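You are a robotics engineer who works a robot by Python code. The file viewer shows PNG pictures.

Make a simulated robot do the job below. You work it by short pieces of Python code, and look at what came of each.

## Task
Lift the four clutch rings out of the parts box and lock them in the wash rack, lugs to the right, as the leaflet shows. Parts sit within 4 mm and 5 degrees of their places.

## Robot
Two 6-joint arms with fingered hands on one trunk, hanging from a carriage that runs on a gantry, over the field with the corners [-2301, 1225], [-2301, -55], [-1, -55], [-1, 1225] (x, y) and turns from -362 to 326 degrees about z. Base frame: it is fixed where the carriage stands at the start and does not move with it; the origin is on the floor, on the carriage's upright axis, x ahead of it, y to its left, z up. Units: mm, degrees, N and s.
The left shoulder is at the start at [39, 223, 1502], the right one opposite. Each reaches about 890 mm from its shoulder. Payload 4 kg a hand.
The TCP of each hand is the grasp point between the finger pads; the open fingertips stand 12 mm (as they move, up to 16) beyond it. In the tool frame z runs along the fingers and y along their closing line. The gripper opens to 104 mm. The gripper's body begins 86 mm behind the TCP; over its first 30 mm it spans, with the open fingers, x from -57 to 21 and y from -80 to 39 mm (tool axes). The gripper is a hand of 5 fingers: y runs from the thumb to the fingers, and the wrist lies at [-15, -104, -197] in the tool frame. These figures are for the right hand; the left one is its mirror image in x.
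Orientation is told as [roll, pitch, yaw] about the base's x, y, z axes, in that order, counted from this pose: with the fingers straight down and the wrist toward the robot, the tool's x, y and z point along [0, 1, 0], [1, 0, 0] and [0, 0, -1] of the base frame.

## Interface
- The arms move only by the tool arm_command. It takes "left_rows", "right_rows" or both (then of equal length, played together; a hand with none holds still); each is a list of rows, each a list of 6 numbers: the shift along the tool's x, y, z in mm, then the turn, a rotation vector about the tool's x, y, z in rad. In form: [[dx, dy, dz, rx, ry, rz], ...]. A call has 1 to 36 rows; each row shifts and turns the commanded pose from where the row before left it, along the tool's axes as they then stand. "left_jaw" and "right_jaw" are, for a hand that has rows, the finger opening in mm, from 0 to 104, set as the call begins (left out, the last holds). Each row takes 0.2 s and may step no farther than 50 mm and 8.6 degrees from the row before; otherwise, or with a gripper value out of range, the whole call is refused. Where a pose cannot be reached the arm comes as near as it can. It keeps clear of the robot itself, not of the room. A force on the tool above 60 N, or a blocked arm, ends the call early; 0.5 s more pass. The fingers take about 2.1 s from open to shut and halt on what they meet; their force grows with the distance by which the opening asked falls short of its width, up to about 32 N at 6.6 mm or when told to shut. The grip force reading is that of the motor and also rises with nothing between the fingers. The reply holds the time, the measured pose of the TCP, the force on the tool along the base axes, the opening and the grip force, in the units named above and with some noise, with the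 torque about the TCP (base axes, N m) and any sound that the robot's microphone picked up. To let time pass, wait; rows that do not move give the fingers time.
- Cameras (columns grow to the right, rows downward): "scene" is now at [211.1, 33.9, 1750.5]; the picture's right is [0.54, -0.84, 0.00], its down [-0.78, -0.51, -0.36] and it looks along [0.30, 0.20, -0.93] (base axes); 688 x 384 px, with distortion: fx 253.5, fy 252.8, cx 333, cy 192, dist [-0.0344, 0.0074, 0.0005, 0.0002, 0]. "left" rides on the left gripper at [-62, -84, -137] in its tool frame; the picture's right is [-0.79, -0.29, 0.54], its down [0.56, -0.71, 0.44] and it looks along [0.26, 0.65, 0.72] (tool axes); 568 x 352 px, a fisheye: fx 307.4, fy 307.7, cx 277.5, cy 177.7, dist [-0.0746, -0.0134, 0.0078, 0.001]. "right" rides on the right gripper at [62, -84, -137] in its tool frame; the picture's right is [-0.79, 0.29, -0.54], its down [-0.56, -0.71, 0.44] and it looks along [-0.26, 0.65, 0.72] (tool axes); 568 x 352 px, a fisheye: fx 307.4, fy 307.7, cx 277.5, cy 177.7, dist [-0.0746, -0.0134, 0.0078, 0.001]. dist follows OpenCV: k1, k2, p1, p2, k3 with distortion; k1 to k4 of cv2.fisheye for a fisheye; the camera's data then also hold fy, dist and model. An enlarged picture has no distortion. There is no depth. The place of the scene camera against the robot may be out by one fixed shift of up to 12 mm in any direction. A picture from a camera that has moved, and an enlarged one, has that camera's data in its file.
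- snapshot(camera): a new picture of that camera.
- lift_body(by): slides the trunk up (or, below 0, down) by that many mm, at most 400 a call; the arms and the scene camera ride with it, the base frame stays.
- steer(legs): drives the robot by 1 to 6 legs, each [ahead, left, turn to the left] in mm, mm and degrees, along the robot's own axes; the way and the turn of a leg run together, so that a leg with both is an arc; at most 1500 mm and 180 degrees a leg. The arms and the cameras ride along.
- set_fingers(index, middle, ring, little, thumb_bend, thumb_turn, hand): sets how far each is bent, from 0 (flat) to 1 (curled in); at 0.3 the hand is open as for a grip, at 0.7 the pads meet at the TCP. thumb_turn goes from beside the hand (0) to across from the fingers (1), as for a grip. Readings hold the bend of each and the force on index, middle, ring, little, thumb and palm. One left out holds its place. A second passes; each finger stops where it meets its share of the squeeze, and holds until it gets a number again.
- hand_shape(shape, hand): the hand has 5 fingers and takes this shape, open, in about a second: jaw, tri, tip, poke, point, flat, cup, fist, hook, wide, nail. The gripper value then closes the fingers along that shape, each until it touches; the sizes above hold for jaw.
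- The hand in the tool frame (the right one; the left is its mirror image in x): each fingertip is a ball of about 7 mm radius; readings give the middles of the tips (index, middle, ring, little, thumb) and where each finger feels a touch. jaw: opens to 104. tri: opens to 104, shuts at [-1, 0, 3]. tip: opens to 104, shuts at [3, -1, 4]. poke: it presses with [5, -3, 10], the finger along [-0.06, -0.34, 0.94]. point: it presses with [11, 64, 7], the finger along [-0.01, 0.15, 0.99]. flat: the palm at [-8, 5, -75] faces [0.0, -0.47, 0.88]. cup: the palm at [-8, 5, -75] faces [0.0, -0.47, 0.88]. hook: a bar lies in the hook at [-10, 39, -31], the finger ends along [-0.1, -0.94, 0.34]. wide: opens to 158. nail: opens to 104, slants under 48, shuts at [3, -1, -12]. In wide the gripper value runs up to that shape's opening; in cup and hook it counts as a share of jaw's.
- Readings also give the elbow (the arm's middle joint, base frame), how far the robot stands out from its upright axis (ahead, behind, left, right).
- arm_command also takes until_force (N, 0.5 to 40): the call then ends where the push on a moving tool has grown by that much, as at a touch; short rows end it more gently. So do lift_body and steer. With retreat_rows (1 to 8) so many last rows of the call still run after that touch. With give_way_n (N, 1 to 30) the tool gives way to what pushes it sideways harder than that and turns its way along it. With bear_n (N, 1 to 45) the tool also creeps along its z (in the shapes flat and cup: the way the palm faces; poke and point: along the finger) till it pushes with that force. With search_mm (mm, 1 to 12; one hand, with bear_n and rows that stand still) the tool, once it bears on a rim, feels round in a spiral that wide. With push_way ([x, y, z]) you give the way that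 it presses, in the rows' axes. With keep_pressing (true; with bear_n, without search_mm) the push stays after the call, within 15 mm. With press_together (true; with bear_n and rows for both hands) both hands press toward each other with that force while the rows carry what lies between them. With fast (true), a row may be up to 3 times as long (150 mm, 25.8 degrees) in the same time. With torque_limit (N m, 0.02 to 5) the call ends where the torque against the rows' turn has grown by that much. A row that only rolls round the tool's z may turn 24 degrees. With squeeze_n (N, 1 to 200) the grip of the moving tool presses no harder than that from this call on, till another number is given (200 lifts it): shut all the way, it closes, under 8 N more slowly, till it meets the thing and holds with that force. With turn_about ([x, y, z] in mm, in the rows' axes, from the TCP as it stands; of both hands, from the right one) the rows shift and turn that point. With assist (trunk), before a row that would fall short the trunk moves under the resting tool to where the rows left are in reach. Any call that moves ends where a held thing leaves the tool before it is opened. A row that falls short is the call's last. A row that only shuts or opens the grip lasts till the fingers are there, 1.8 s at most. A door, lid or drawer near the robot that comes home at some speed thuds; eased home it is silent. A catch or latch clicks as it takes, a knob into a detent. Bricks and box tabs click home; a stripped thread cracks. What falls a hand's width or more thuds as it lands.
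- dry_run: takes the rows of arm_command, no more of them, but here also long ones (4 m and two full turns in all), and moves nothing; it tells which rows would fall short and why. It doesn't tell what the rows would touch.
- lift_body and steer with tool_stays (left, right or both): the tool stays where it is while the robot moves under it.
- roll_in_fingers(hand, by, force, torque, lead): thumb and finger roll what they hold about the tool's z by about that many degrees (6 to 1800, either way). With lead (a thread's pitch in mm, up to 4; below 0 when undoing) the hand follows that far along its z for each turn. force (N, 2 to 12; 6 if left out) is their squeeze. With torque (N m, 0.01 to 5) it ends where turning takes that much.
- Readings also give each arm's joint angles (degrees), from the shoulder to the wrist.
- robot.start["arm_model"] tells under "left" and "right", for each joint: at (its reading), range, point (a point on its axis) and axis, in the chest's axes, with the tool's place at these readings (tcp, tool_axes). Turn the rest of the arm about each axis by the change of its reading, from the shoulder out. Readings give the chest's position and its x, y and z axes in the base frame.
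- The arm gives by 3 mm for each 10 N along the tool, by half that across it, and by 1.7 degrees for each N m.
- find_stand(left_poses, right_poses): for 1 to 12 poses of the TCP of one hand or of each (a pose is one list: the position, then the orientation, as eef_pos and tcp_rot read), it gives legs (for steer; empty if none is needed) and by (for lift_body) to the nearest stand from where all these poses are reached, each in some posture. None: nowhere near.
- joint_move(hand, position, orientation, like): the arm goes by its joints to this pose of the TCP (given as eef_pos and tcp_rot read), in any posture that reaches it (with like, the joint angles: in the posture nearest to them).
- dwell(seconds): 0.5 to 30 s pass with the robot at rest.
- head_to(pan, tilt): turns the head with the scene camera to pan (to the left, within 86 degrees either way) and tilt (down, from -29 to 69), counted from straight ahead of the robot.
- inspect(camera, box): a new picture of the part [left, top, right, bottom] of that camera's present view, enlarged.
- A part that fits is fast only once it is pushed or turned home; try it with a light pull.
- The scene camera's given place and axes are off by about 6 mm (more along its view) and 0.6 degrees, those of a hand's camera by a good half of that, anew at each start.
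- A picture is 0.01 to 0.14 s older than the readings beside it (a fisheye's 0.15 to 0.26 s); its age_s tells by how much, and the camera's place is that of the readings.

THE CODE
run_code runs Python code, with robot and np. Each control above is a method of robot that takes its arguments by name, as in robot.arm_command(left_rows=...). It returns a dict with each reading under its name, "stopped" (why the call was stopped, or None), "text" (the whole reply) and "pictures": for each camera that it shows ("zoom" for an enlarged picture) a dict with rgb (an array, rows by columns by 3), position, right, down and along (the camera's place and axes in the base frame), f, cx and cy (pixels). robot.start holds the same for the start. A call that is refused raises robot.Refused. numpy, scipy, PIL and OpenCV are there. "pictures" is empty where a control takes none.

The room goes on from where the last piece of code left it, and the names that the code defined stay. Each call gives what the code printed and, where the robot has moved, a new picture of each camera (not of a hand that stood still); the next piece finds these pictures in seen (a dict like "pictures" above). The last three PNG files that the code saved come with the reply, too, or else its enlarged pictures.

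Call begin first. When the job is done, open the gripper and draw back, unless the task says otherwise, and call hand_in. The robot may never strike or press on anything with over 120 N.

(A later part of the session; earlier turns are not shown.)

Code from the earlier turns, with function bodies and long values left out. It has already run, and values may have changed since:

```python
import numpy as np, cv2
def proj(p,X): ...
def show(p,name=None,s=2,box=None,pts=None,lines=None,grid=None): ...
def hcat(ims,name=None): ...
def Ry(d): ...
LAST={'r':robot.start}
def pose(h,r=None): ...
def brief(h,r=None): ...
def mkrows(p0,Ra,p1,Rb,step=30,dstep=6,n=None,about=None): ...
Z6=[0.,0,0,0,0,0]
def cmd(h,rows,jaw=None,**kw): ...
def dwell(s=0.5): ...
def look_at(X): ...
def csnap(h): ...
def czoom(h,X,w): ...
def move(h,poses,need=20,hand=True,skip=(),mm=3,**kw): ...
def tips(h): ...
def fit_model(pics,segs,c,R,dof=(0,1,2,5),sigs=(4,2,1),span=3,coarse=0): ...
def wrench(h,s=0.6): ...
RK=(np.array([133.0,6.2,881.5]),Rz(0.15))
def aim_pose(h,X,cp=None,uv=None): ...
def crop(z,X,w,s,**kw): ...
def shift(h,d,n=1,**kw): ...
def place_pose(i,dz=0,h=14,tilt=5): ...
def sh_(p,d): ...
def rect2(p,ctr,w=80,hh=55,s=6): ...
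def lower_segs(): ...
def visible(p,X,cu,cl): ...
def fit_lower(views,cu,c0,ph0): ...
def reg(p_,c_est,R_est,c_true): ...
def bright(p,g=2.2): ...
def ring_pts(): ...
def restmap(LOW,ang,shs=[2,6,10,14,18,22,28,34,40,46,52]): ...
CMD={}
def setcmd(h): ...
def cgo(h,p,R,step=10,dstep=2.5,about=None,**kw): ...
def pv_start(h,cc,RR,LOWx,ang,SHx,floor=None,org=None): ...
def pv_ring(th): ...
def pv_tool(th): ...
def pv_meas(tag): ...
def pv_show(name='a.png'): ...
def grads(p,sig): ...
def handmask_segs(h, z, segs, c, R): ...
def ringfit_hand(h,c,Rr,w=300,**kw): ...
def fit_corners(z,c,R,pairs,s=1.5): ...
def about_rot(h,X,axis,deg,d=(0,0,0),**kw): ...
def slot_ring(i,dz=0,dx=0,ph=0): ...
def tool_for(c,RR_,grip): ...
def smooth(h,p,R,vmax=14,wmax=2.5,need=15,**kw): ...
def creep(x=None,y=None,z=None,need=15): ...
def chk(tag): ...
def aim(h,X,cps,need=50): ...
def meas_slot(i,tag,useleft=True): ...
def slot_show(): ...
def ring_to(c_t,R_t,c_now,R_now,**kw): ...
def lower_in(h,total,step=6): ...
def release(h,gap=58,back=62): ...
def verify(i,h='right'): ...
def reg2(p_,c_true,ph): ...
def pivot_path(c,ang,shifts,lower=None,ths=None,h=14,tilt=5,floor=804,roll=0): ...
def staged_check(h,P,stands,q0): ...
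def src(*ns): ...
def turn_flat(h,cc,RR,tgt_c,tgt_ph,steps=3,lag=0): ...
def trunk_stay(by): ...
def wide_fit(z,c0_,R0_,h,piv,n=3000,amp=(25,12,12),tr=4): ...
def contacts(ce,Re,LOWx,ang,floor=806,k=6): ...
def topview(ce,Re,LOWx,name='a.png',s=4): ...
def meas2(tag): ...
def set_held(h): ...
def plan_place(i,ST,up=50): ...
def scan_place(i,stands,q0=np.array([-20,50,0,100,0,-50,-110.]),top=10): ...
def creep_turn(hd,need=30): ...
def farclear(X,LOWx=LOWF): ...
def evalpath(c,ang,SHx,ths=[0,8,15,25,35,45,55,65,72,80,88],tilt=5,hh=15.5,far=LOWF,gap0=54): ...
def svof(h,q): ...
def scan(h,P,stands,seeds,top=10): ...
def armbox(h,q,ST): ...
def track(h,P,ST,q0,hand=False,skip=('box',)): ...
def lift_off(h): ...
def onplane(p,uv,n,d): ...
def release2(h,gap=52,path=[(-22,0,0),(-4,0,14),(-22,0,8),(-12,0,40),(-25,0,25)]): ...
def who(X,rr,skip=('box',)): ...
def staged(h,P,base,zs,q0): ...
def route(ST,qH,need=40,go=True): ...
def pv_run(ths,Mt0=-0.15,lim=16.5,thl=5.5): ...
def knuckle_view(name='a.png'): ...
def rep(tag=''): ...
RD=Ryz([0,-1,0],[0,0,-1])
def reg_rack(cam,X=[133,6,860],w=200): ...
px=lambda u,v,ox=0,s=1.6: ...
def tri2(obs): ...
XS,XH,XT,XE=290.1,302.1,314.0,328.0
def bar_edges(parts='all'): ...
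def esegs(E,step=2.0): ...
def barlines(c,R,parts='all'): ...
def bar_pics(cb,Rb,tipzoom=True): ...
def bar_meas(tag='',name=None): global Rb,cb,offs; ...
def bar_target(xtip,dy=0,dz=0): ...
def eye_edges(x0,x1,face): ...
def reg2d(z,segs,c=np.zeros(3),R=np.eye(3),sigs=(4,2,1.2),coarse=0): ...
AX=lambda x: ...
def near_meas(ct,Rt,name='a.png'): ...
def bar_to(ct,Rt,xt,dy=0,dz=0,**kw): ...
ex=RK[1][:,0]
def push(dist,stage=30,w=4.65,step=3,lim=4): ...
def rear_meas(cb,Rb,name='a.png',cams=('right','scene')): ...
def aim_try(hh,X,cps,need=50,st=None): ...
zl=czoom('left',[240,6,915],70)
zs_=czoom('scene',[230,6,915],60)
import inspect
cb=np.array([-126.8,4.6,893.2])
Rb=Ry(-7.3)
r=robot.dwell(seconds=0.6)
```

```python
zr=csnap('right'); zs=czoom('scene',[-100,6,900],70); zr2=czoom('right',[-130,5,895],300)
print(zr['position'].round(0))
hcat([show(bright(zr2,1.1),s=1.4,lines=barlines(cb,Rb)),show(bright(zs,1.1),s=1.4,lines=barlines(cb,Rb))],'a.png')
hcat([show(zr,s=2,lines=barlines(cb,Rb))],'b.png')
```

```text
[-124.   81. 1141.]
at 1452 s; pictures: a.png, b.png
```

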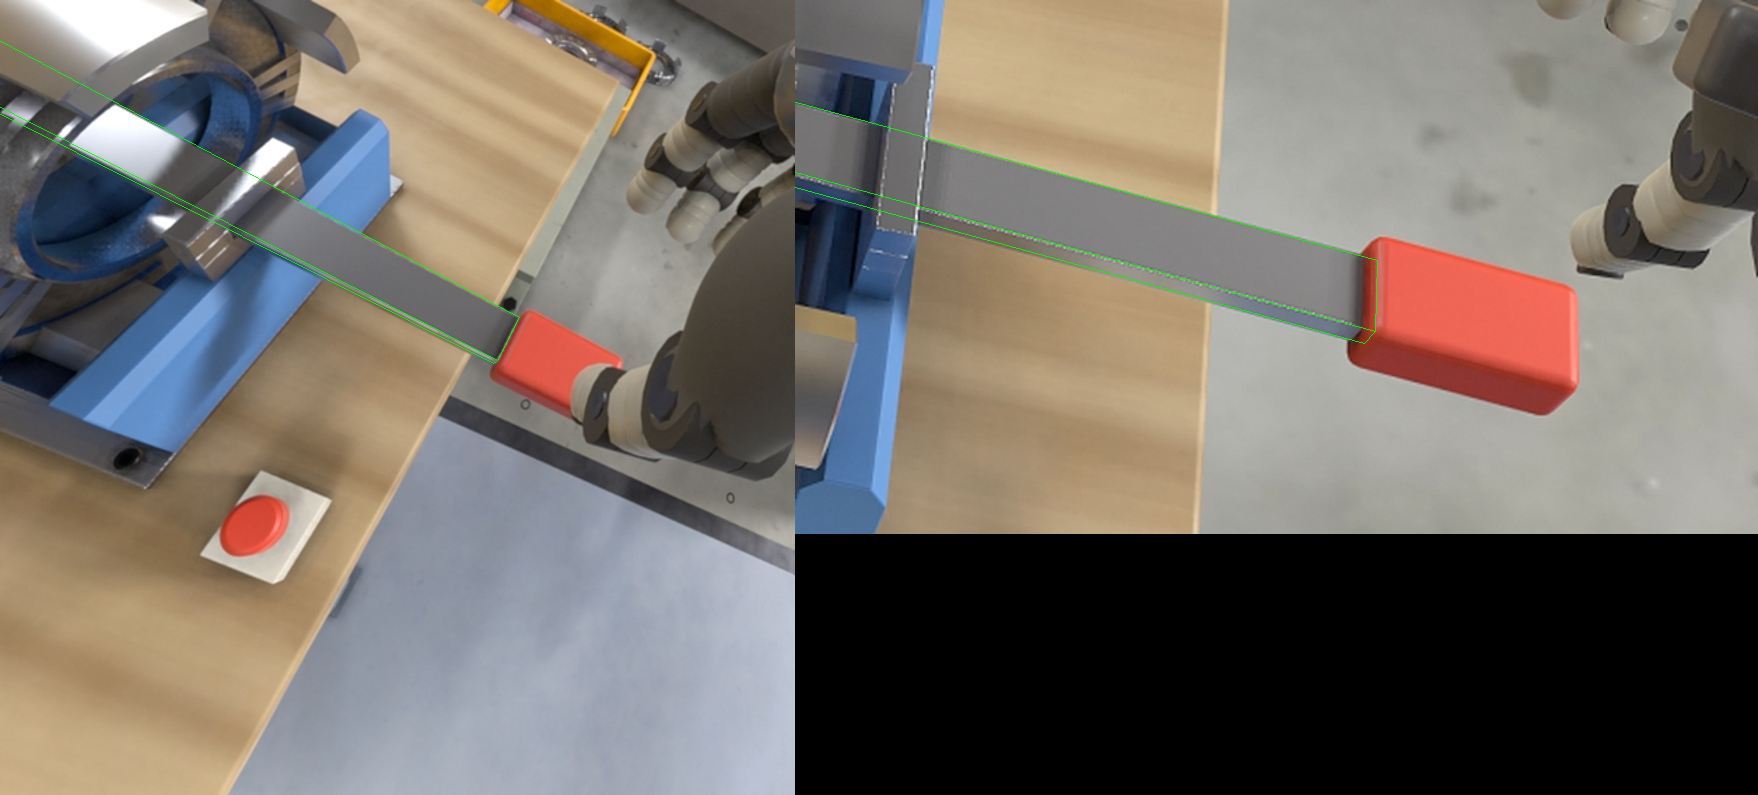

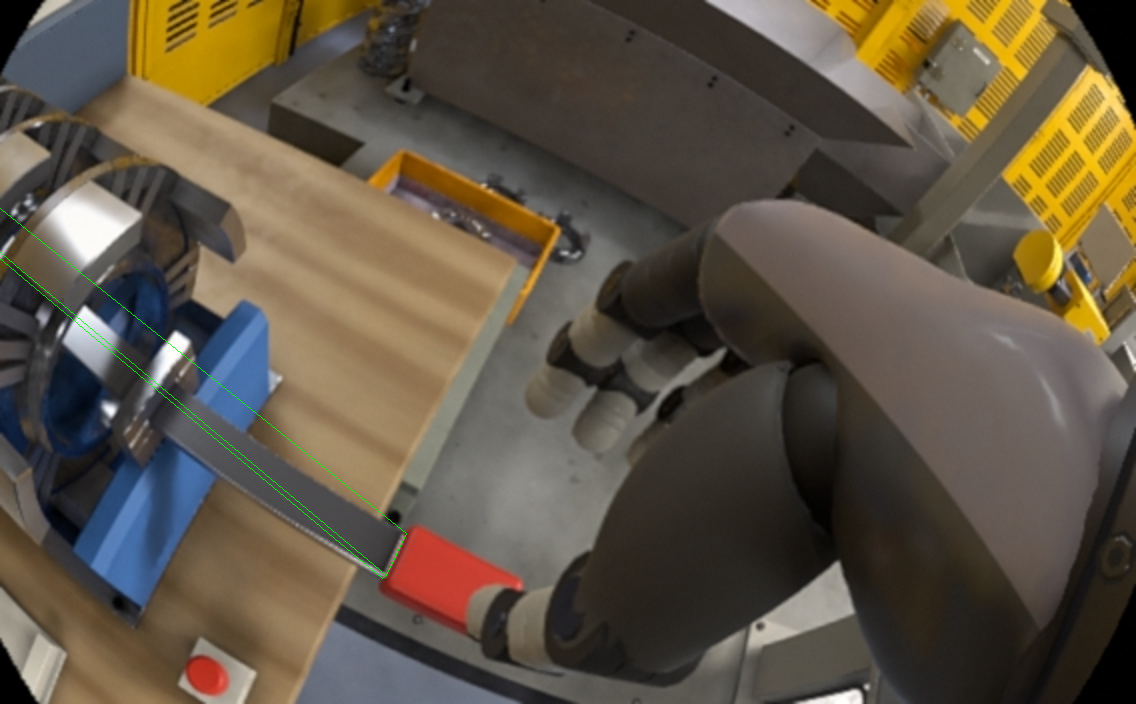

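```python
h='right'; setcmd(h)
Rh=Ry(-12)@RD
hc=cb+Rb@np.array([-27.5,0,0]); print(hc)
G=hc+Rb@np.array([0.5,0,3.5])
smooth(h,G+[-2,0,32],Rh,vmax=8)
dwell(0.7); brief(h)
zr2=czoom('right',[-120,5,895],260); zs=czoom('scene',[-130,6,900],70)
def handle_lines(c,R):
    L=[]; xs=[0,-55]; 
    for y in (-15.5,15.5):
        for z in (-8.25,8.25): L.append(np.array([[0,y,z],[-55,y,z]]))
    for x in xs: L.append(np.array([[x,-15.5,-8.25],[x,15.5,-8.25],[x,15.5,8.25],[x,-15.5,8.25],[x,-15.5,-8.25]]))
    return [l@R.T+c for l in L]
hcat([show(bright(zr2,1.1),s=1.4,lines=barlines(cb,Rb)+handle_lines(cb,Rb),pts=tips(h)),show(bright(zs,1.1),s=1.4,lines=barlines(cb,Rb)+handle_lines(cb,Rb),pts=tips(h))],'a.png')
```

```text
[-154.08    4.6   889.71]
path {'q': array([  6.8,  27.5,   0. ,  84.9,  18.1, -54.6,  34.2]), 'mm': 50, 'cl': 88, 'sv': 89}
right t=1456 stop: None pos [-155.8    5.1  924.3] rot [ 12.    0.  -90.3] F [ 0.2  0.4 -0.3] M [ 0.   -0.01  0.03] gap 50.5 grip 0.0 ff [0.  0.  0.1 0.1 0.  0.1] q [  6.8  27.3   0.   84.6  17.8 -54.2  34.4]
at 1456 s; pictures: scene, right, a.png
```

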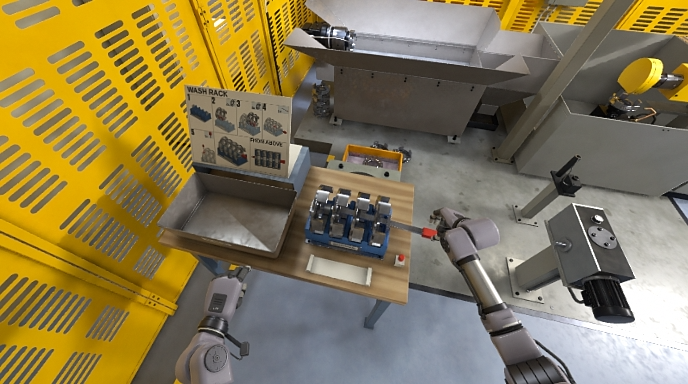

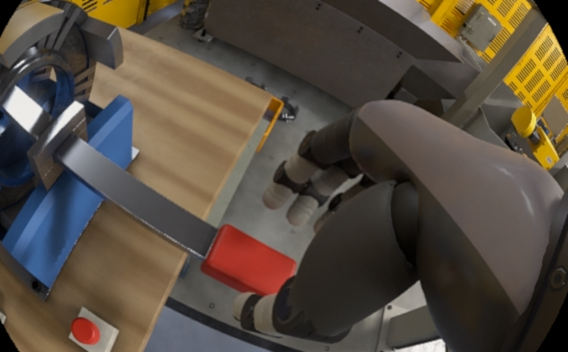

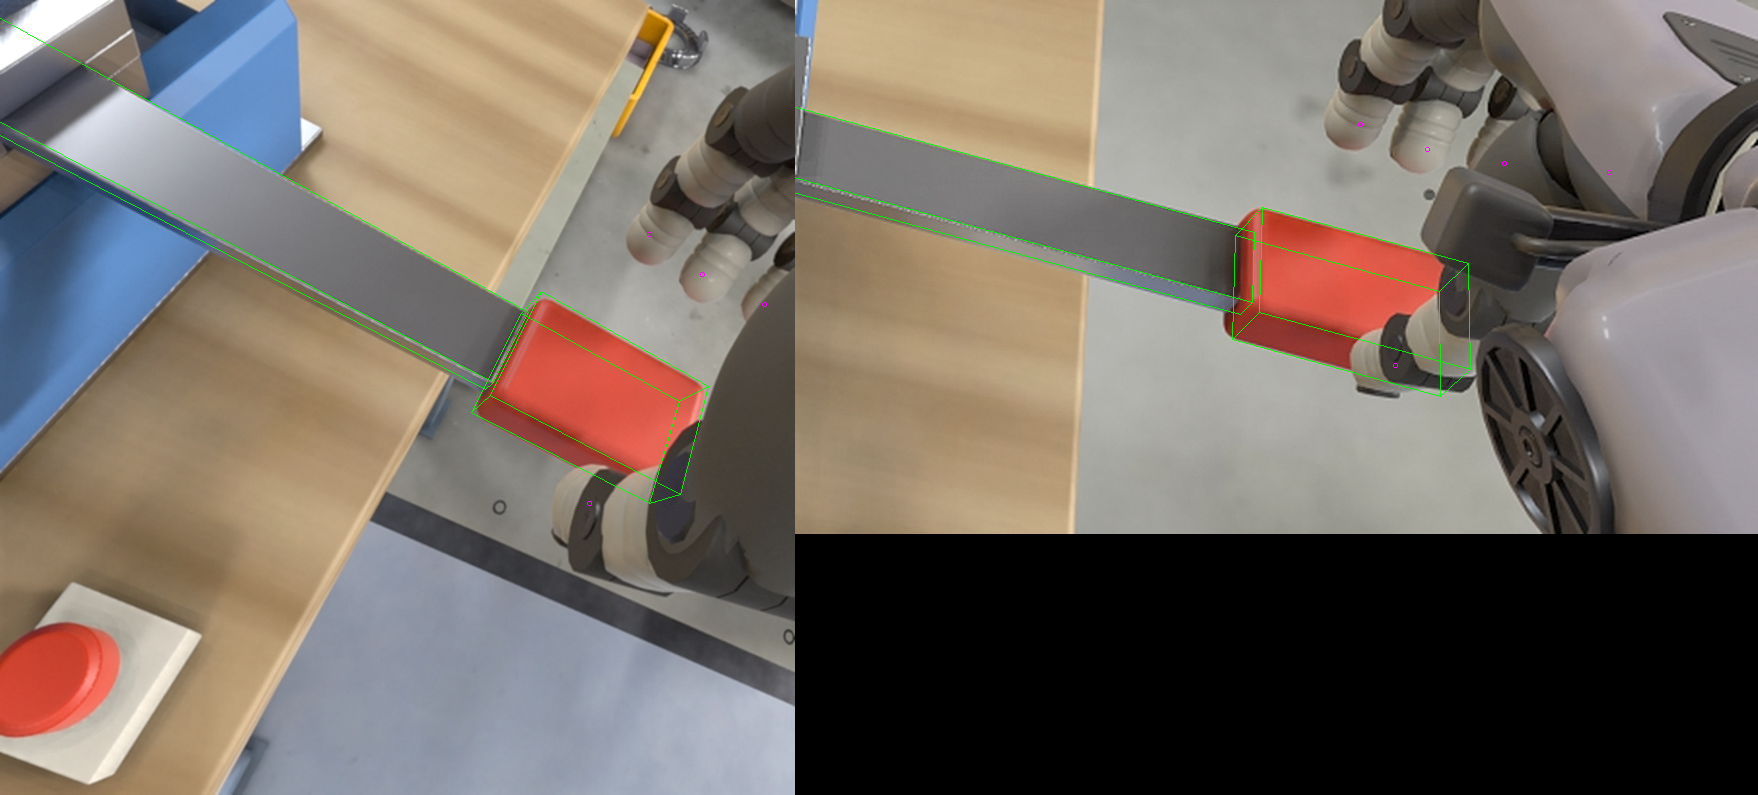

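```python
G=hc+Rb@np.array([1.5,0,3.5])
r=cgo(h,G+[0,0,0.5],Rh,step=4,until_force=3); dwell(0.5); brief(h); print(G, np.round(tips(h),1))
r=cmd(h,[Z6]*3,jaw=40); dwell(0.6); brief(h)
zr2=czoom('right',[-150,5,890],200); zs=czoom('scene',[-140,6,895],60)
hcat([show(bright(zr2,1.1),s=1.4,lines=handle_lines(cb,Rb),pts=tips(h)),show(bright(zs,1.1),s=1.4,lines=handle_lines(cb,Rb),pts=tips(h))],'a.png')
```

```text
right t=1458 stop: None pos [-152.3    5.5  893.8] rot [ 12.    0.  -90.3] F [0.1 0.2 0.2] M [0.02 0.02 0.02] gap 50.5 grip 0.1 ff [0.1 0.  0.  0.1 0.  0. ] q [  8.   24.7   0.   78.5  16.4 -49.4  32.3]
[-153.03    4.6   893.37] [[-142.7  -27.6  892.4]
 [-161.   -27.4  887.5]
 [-180.1  -27.4  887.9]
 [-203.6  -26.5  894.6]
 [-151.6   39.5  891.2]]
right t=1460 stop: None pos [-152.4    5.5  893.9] rot [ 12.    0.  -90.3] F [-0.3  0.5  0.3] M [ 0.01  0.   -0.02] gap 39.9 grip 0.0 ff [0.1 0.1 0.1 0.1 0.  0. ] q [  8.   24.7   0.   78.5  16.4 -49.4  32.3]
at 1460 s; pictures: scene, right, a.png
```

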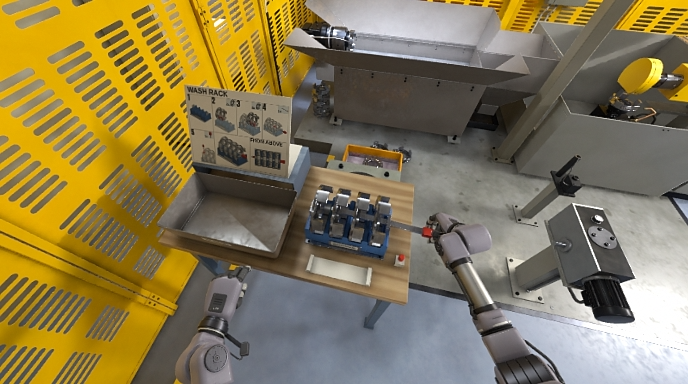

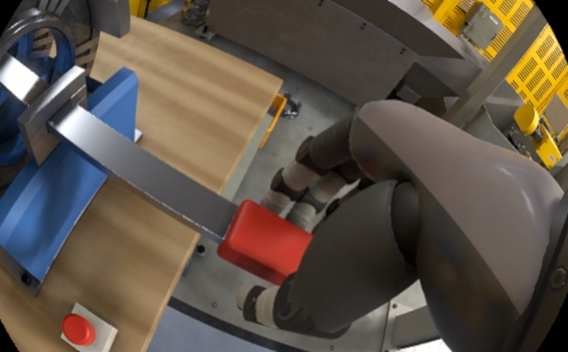

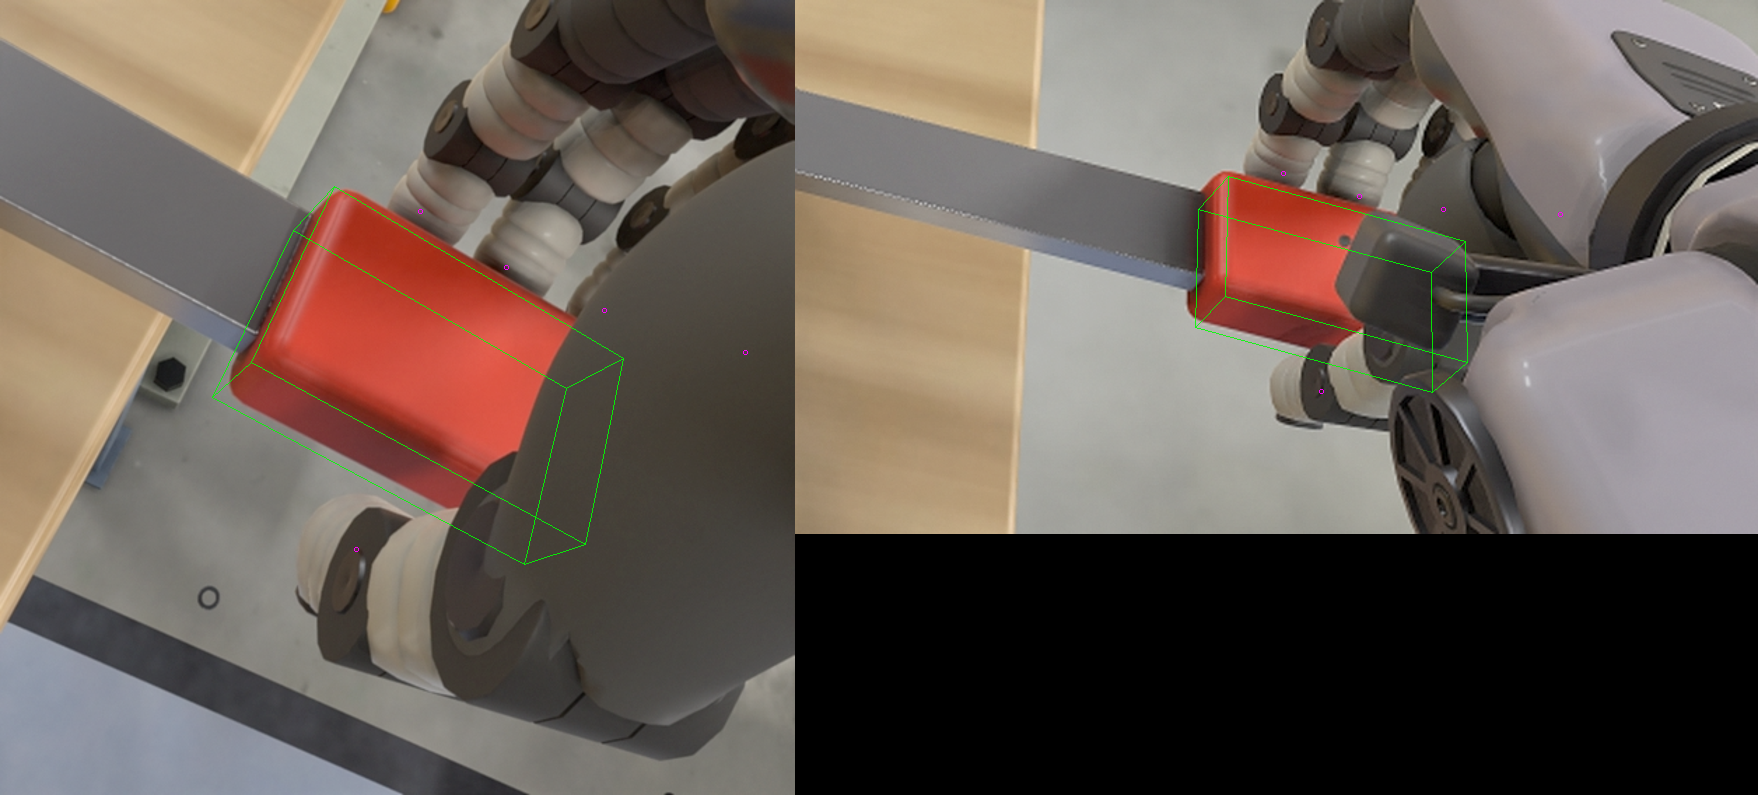

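```python
cgo(h,CMD[h][0]+[0,-1.2,0],Rh)
r=cmd(h,[Z6]*6,jaw=0,squeeze_n=10); F,M,R=wrench(h); brief(h); print(F,M)
r=cmd(h,[Z6]*4,jaw=0,squeeze_n=24); F,M,R=wrench(h); brief(h); print(F,M); print(np.round(tips(h),1))
zr2=czoom('right',[-150,5,890],200); zs=czoom('scene',[-140,6,895],60)
hcat([show(bright(zr2,1.1),s=1.4,lines=handle_lines(cb,Rb),pts=tips(h)),show(bright(zs,1.1),s=1.4,lines=handle_lines(cb,Rb),pts=tips(h))],'a.png')
```

```text
right t=1463 stop: None pos [-152.9    3.6  892.9] rot [ 11.9  -0.1 -90.1] F [0.8 0.6 0. ] M [0.01 0.   0.05] gap 27.0 grip 10.0 ff [4.3 2.5 2.1 0.  8.9 0. ] q [  8.2  24.7   0.   78.3  16.6 -49.5  32.1]
[0.13 0.37 0.01] [0.01 0.   0.05]
right t=1465 stop: None pos [-152.9    3.7  892.8] rot [ 12.   -0.2 -90.1] F [-0.1  0.1  0. ] M [-0.04 -0.03  0.03] gap 23.8 grip 23.4 ff [12.3  6.8  3.6  0.  23.3  0. ] q [  8.2  24.7   0.   78.3  16.6 -49.4  32.1]
[-0.09  0.52  0.02] [-0.04 -0.03  0.03]
[[-145.5  -16.5  889.7]
 [-161.5  -16.4  886.5]
 [-180.8  -16.1  886.9]
 [-199.9  -11.   895.1]
 [-151.8   24.4  889.7]]
at 1465 s; pictures: scene, right, a.png
```

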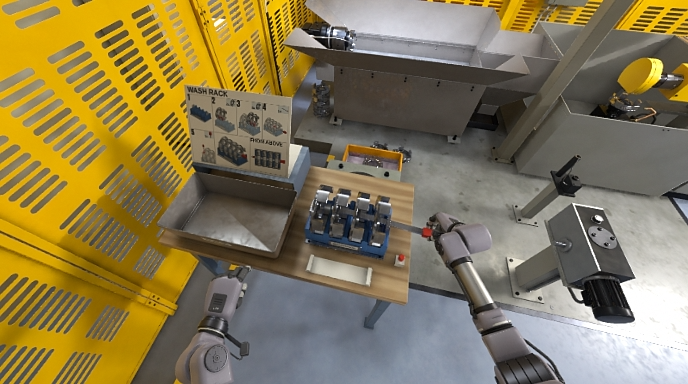

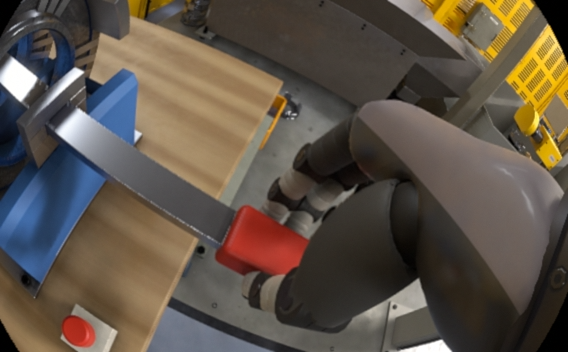

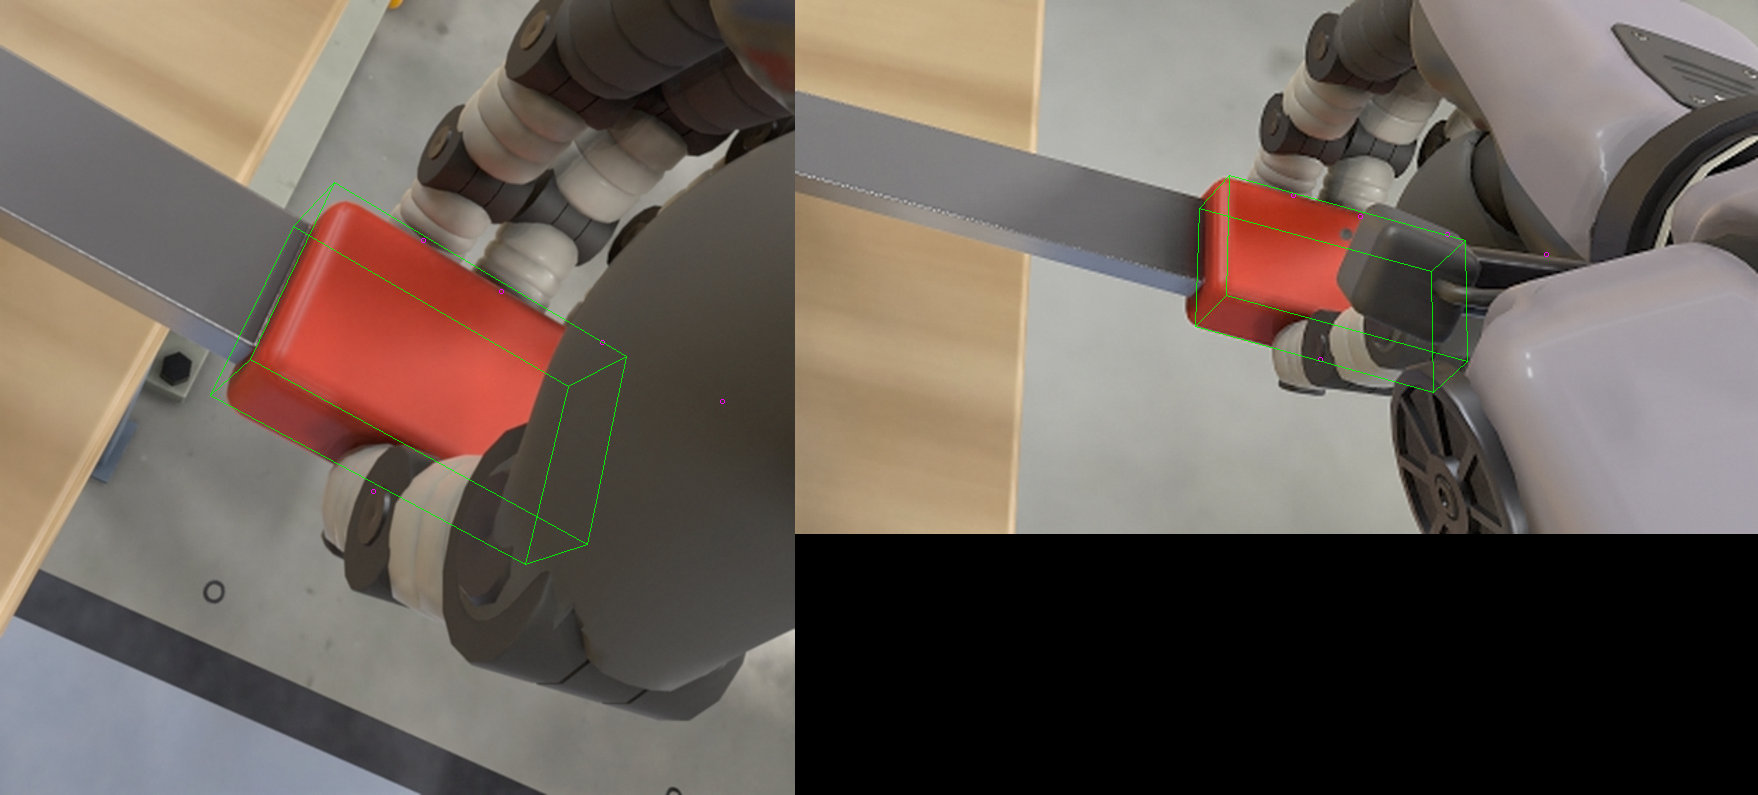

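```python
t0,R0_=pose(h)
for k in range(3):
    r=about_rot(h,AX(-5),[0,1,0],2.35,until_force=5); F,M,R=wrench(h); print(pose(h)[0],F.round(1),M.round(2),LAST['r'][h+'_finger forces'],r['stopped'])
    if r['stopped']: break
t1,R1_=pose(h); A=R1_@R0_.T
cb1=t1+A@(np.array([-126.8,5.8,893.2])-t0); Rb1=A@Ry(-7.3); print(cb1,cb1+Rb1@[XE,0,0])
zl=czoom('left',[230,6,910],70); zs=czoom('scene',[200,6,910],45)
hcat([show(bright(zl,1.2),s=1.6,lines=barlines(cb1,Rb1)),show(bright(zs,1.2),s=1.4,lines=barlines(cb1,Rb1))],'a.png')
```

```text
[-153.7    3.9  897.8] [-0.4  0.4 -0.6] [-0.06 -0.03  0.  ] [12.8, 6.9, 3.3, 0.1, 23.2, 0.1] None
[-154.3    4.   904.8] [ 0.4  0.4 -0.9] [-0.04 -0.01  0.  ] [12.7, 6.8, 3.4, 0.1, 23.2, 0.0] None
[-154.1    3.7  910.5] [-0.2  0.2 -0.8] [-0.07 -0.04  0.06] [12.4, 7.1, 2.7, 0.0, 22.8, 0.0] None
[-128.15    5.89  907.77] [199.84   6.88 910.06]
at 1470 s; pictures: scene, right, a.png
```

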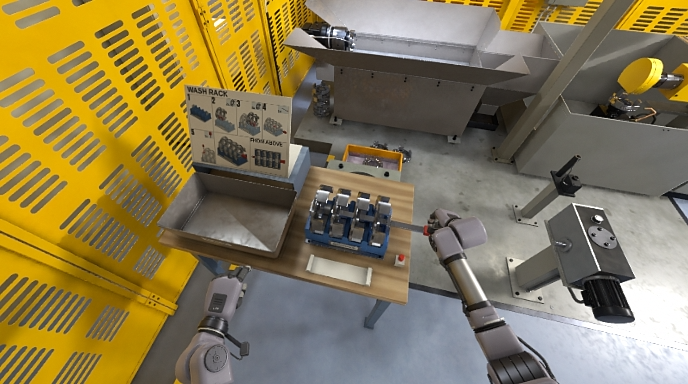

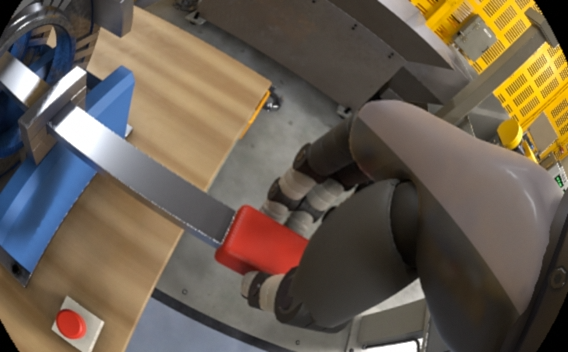

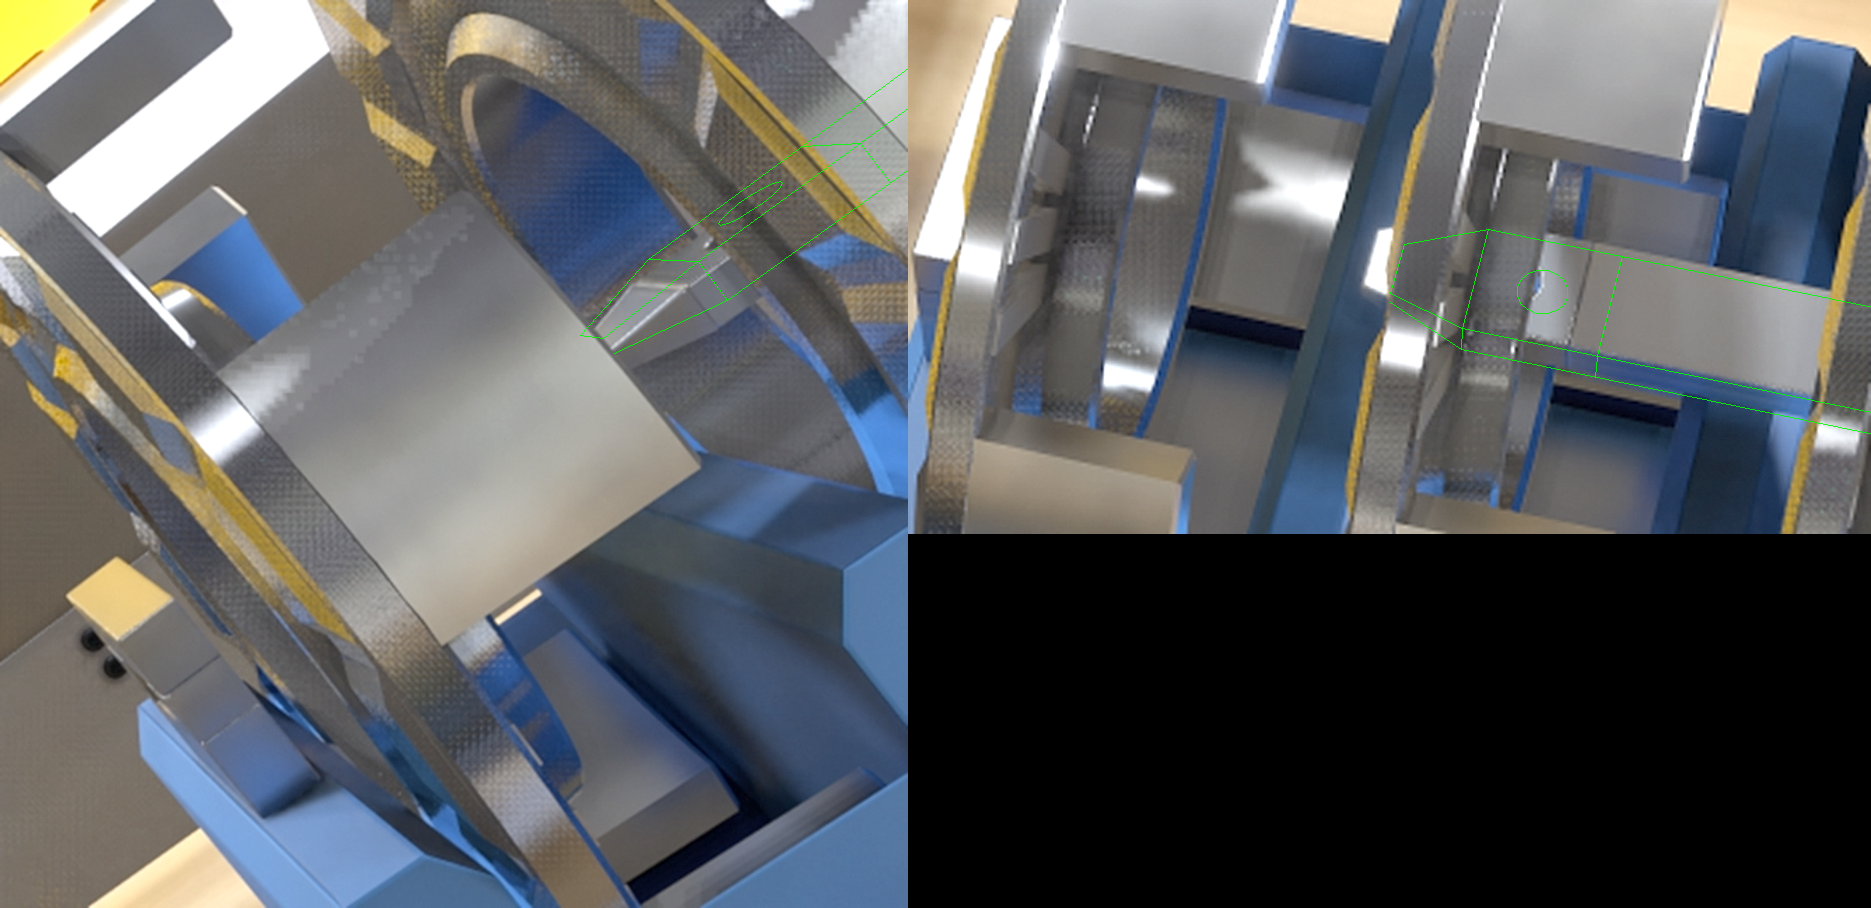

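```python
oL,sL,zLw=reg_rack('left',X=[200,6,870],w=150); oS,sS,zSw=reg_rack('scene',X=[133,6,860],w=110); print(oL.round(1),round(sL,2),oS.round(1),round(sS,2))
zl=czoom('left',[230,6,910],70); zs=czoom('scene',[200,6,910],45)
zl=dict(zl,position=zl['position']+oL); zs=dict(zs,position=zs['position']+oS)
EF=eye_edges(266,276,266)
hcat([show(bright(zl,1.2),s=1.6,lines=barlines(cb1,Rb1)+list(EF)),show(bright(zs,1.2),s=1.4,lines=barlines(cb1,Rb1)+list(EF))],'a.png')
```

```text
[-1.5  0.8  0.6] 0.54 [-5.5  1.1 -1.6] 0.68
at 1470 s; pictures: a.png
```

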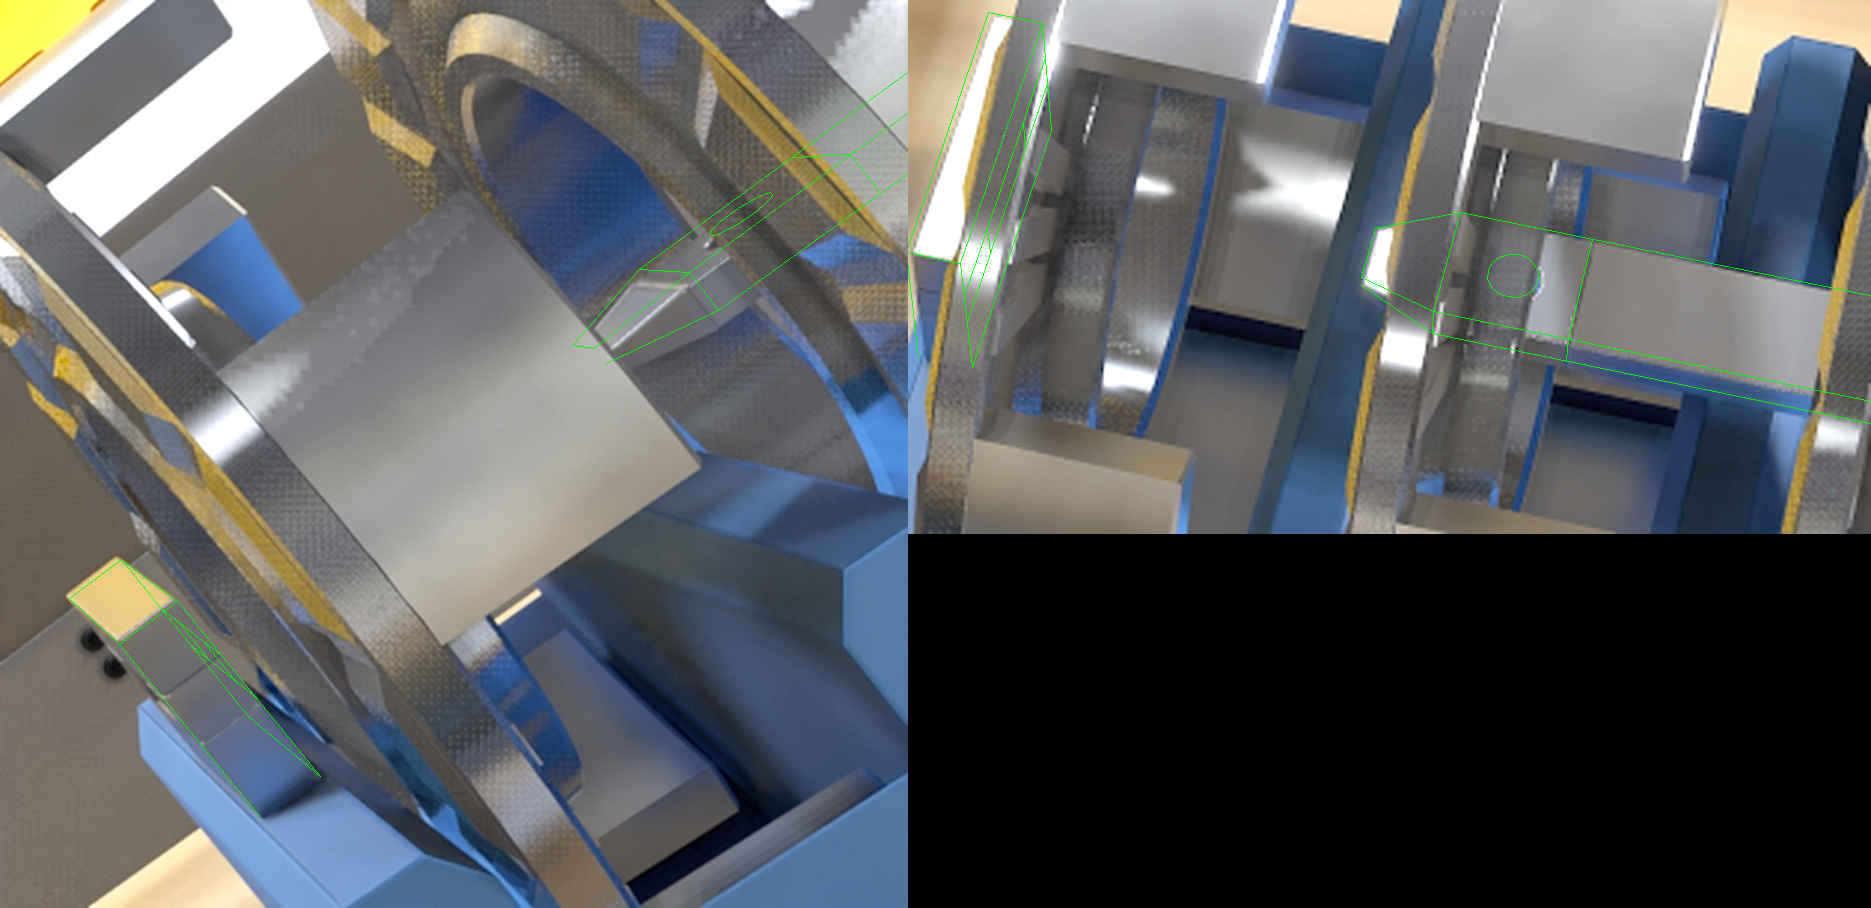

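```python
t1,R1_=pose(h); cbA=cb1+[1.7,0,0]; 
ok=push(50,stage=25,w=None,step=3,lim=4)
t2,R2_=pose(h); print(ok,t2-t1)
cb2=np.array([cbA[0]+t2[0]-t1[0],AX(cbA[0]+t2[0]-t1[0])[1],906.75]); Rb2=RK[1].copy(); print(cb2,cb2+Rb2@[XE,0,0])
dwell(0.6)
oL,sL,zLw=reg_rack('left',X=[200,6,870],w=150); oS,sS,zSw=reg_rack('scene',X=[133,6,860],w=110); print(oL.round(1),round(sL,2),oS.round(1),round(sS,2))
zl=czoom('left',[230,6,910],70); zs=czoom('scene',[215,6,910],45)
zl=dict(zl,position=zl['position']+oL); zs=dict(zs,position=zs['position']+oS)
hcat([show(bright(zl,1.2),s=1.6,lines=barlines(cb2,Rb2)+list(EF)),show(bright(zs,1.2),s=1.4,lines=barlines(cb2,Rb2)+list(EF))],'a.png')
```

```text
[-129.4    4.   910.8] [-1.1  0.9 -0.3] [-0.04  0.02  0.04] [12.2, 7.2, 2.8, 0.0, 23.0, 0.2]
[-104.5    4.4  911.5] [-2.1  0.8  0.1] [-0.05  0.04  0.06] [12.3, 7.2, 3.0, 0.0, 23.2, 0.1]
True [49.7  0.8  1.1]
[-76.75   5.65 906.75] [251.25   6.51 906.75]
[-0.7 -0.   0.3] 0.53 [-5.   0.1 -3. ] 0.68
at 1477 s; pictures: scene, right, a.png
```

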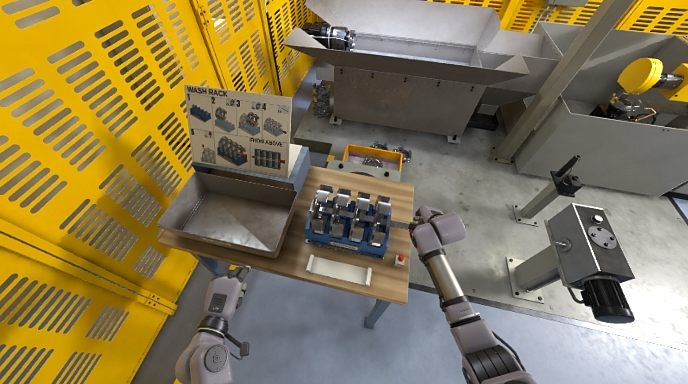

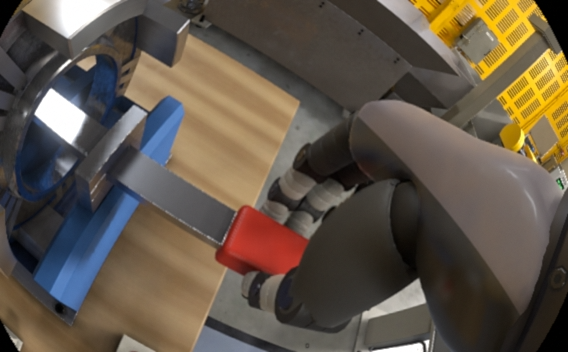

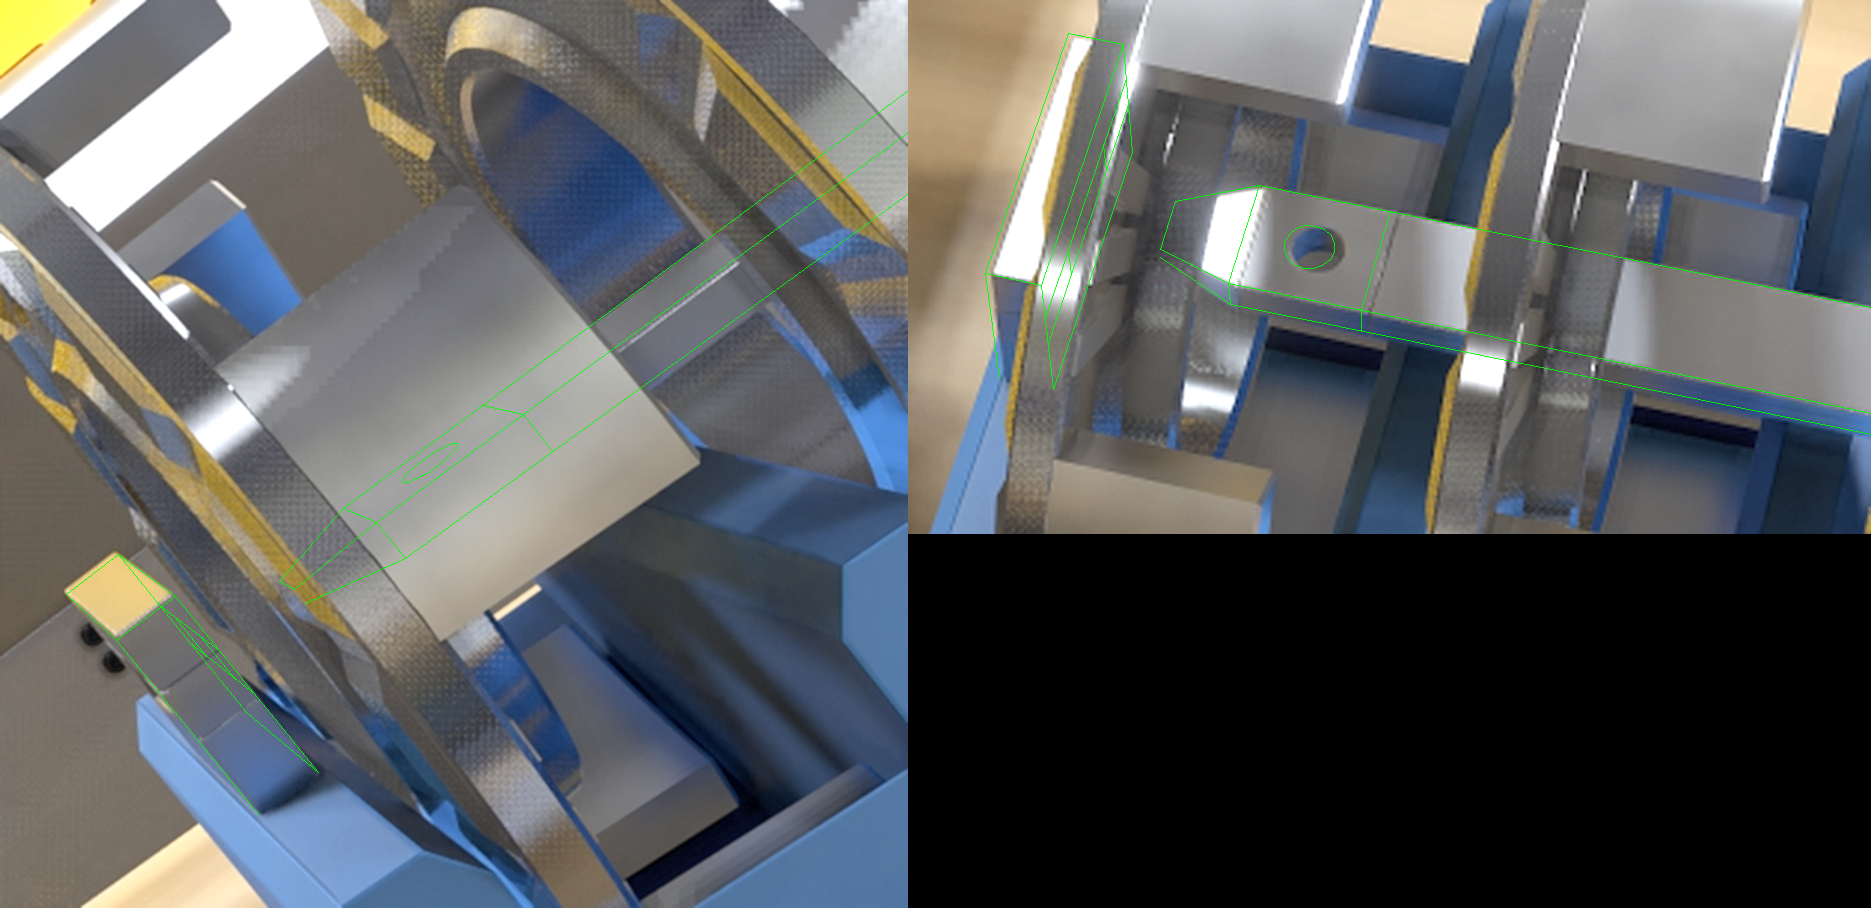

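```python
cgo(h,CMD[h][0]+[0,0,-0.4],CMD[h][1])
for d in (12,10,10):
    r=cgo(h,CMD[h][0]+ex*d,CMD[h][1],step=2,until_force=4); F,M,R=wrench(h,0.6); print(pose(h)[0],F.round(1),M.round(2),LAST['r'][h+'_finger forces'],r['stopped'])
    if r['stopped']: break
t3,R3_=pose(h); cb3=cb2+[t3[0]-t2[0]-0.8,0,0]; print(cb3+Rb2@[XE,0,0])
oL,sL,zLw=reg_rack('left',X=[200,6,870],w=150); oS,sS,zSw=reg_rack('scene',X=[133,6,860],w=110); print(oL.round(1),round(sL,2),oS.round(1),round(sS,2))
zl=czoom('left',[245,6,910],70); zs=czoom('scene',[245,6,910],45)
zl=dict(zl,position=zl['position']+oL); zs=dict(zs,position=zs['position']+oS)
hcat([show(bright(zl,1.2),s=1.6,lines=barlines(cb3,Rb2)),show(bright(zs,1.2),s=1.4,lines=barlines(cb3,Rb2))],'a.png')
```

```text
[-92.2   3.  910.8] [-2.1  0.3  1.1] [-0.03  0.01  0.05] [12.2, 8.4, 2.4, 0.0, 23.5, 0.0] None
right t=1481 stop: stopped in row 5 (right hand): the force on the tool changed by as much as was asked; the commanded pose now lies on the row's line, as far along as the tool got pos [-85.3   5.7 912. ] rot [  5.2  -0.1 -90.1] F [1.7 1.7 0.9] M [-0.03  0.    0.06] gap 23.2 grip 24.8 ff [12.2  8.4  2.7  0.  24.1  0. ] q [ 14.7  14.    0.   78.   -0.7 -58.3  32.5]
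   > right joints allow a turn about the tool's z of: [90.0, -90.0]
   > stopped in row 5 (right hand): the force on the tool changed by as much as was asked; the commanded pose now lies on the row's line, as far along as the tool got
[-85.7   3.6 911.2] [2.  0.4 0.6] [-0.02  0.02  0.04] [12.2, 8.5, 2.7, 0.1, 24.0, 0.0] stopped in row 5 (right hand): the force on the tool changed by as much as was asked; the commanded pose now lies on the row's line, as far along as the tool got
[269.15   6.51 906.75]
[-0.6  0.  -0.3] 0.54 [-5.3  0.6 -2.3] 0.68
at 1481 s; pictures: scene, right, a.png
```

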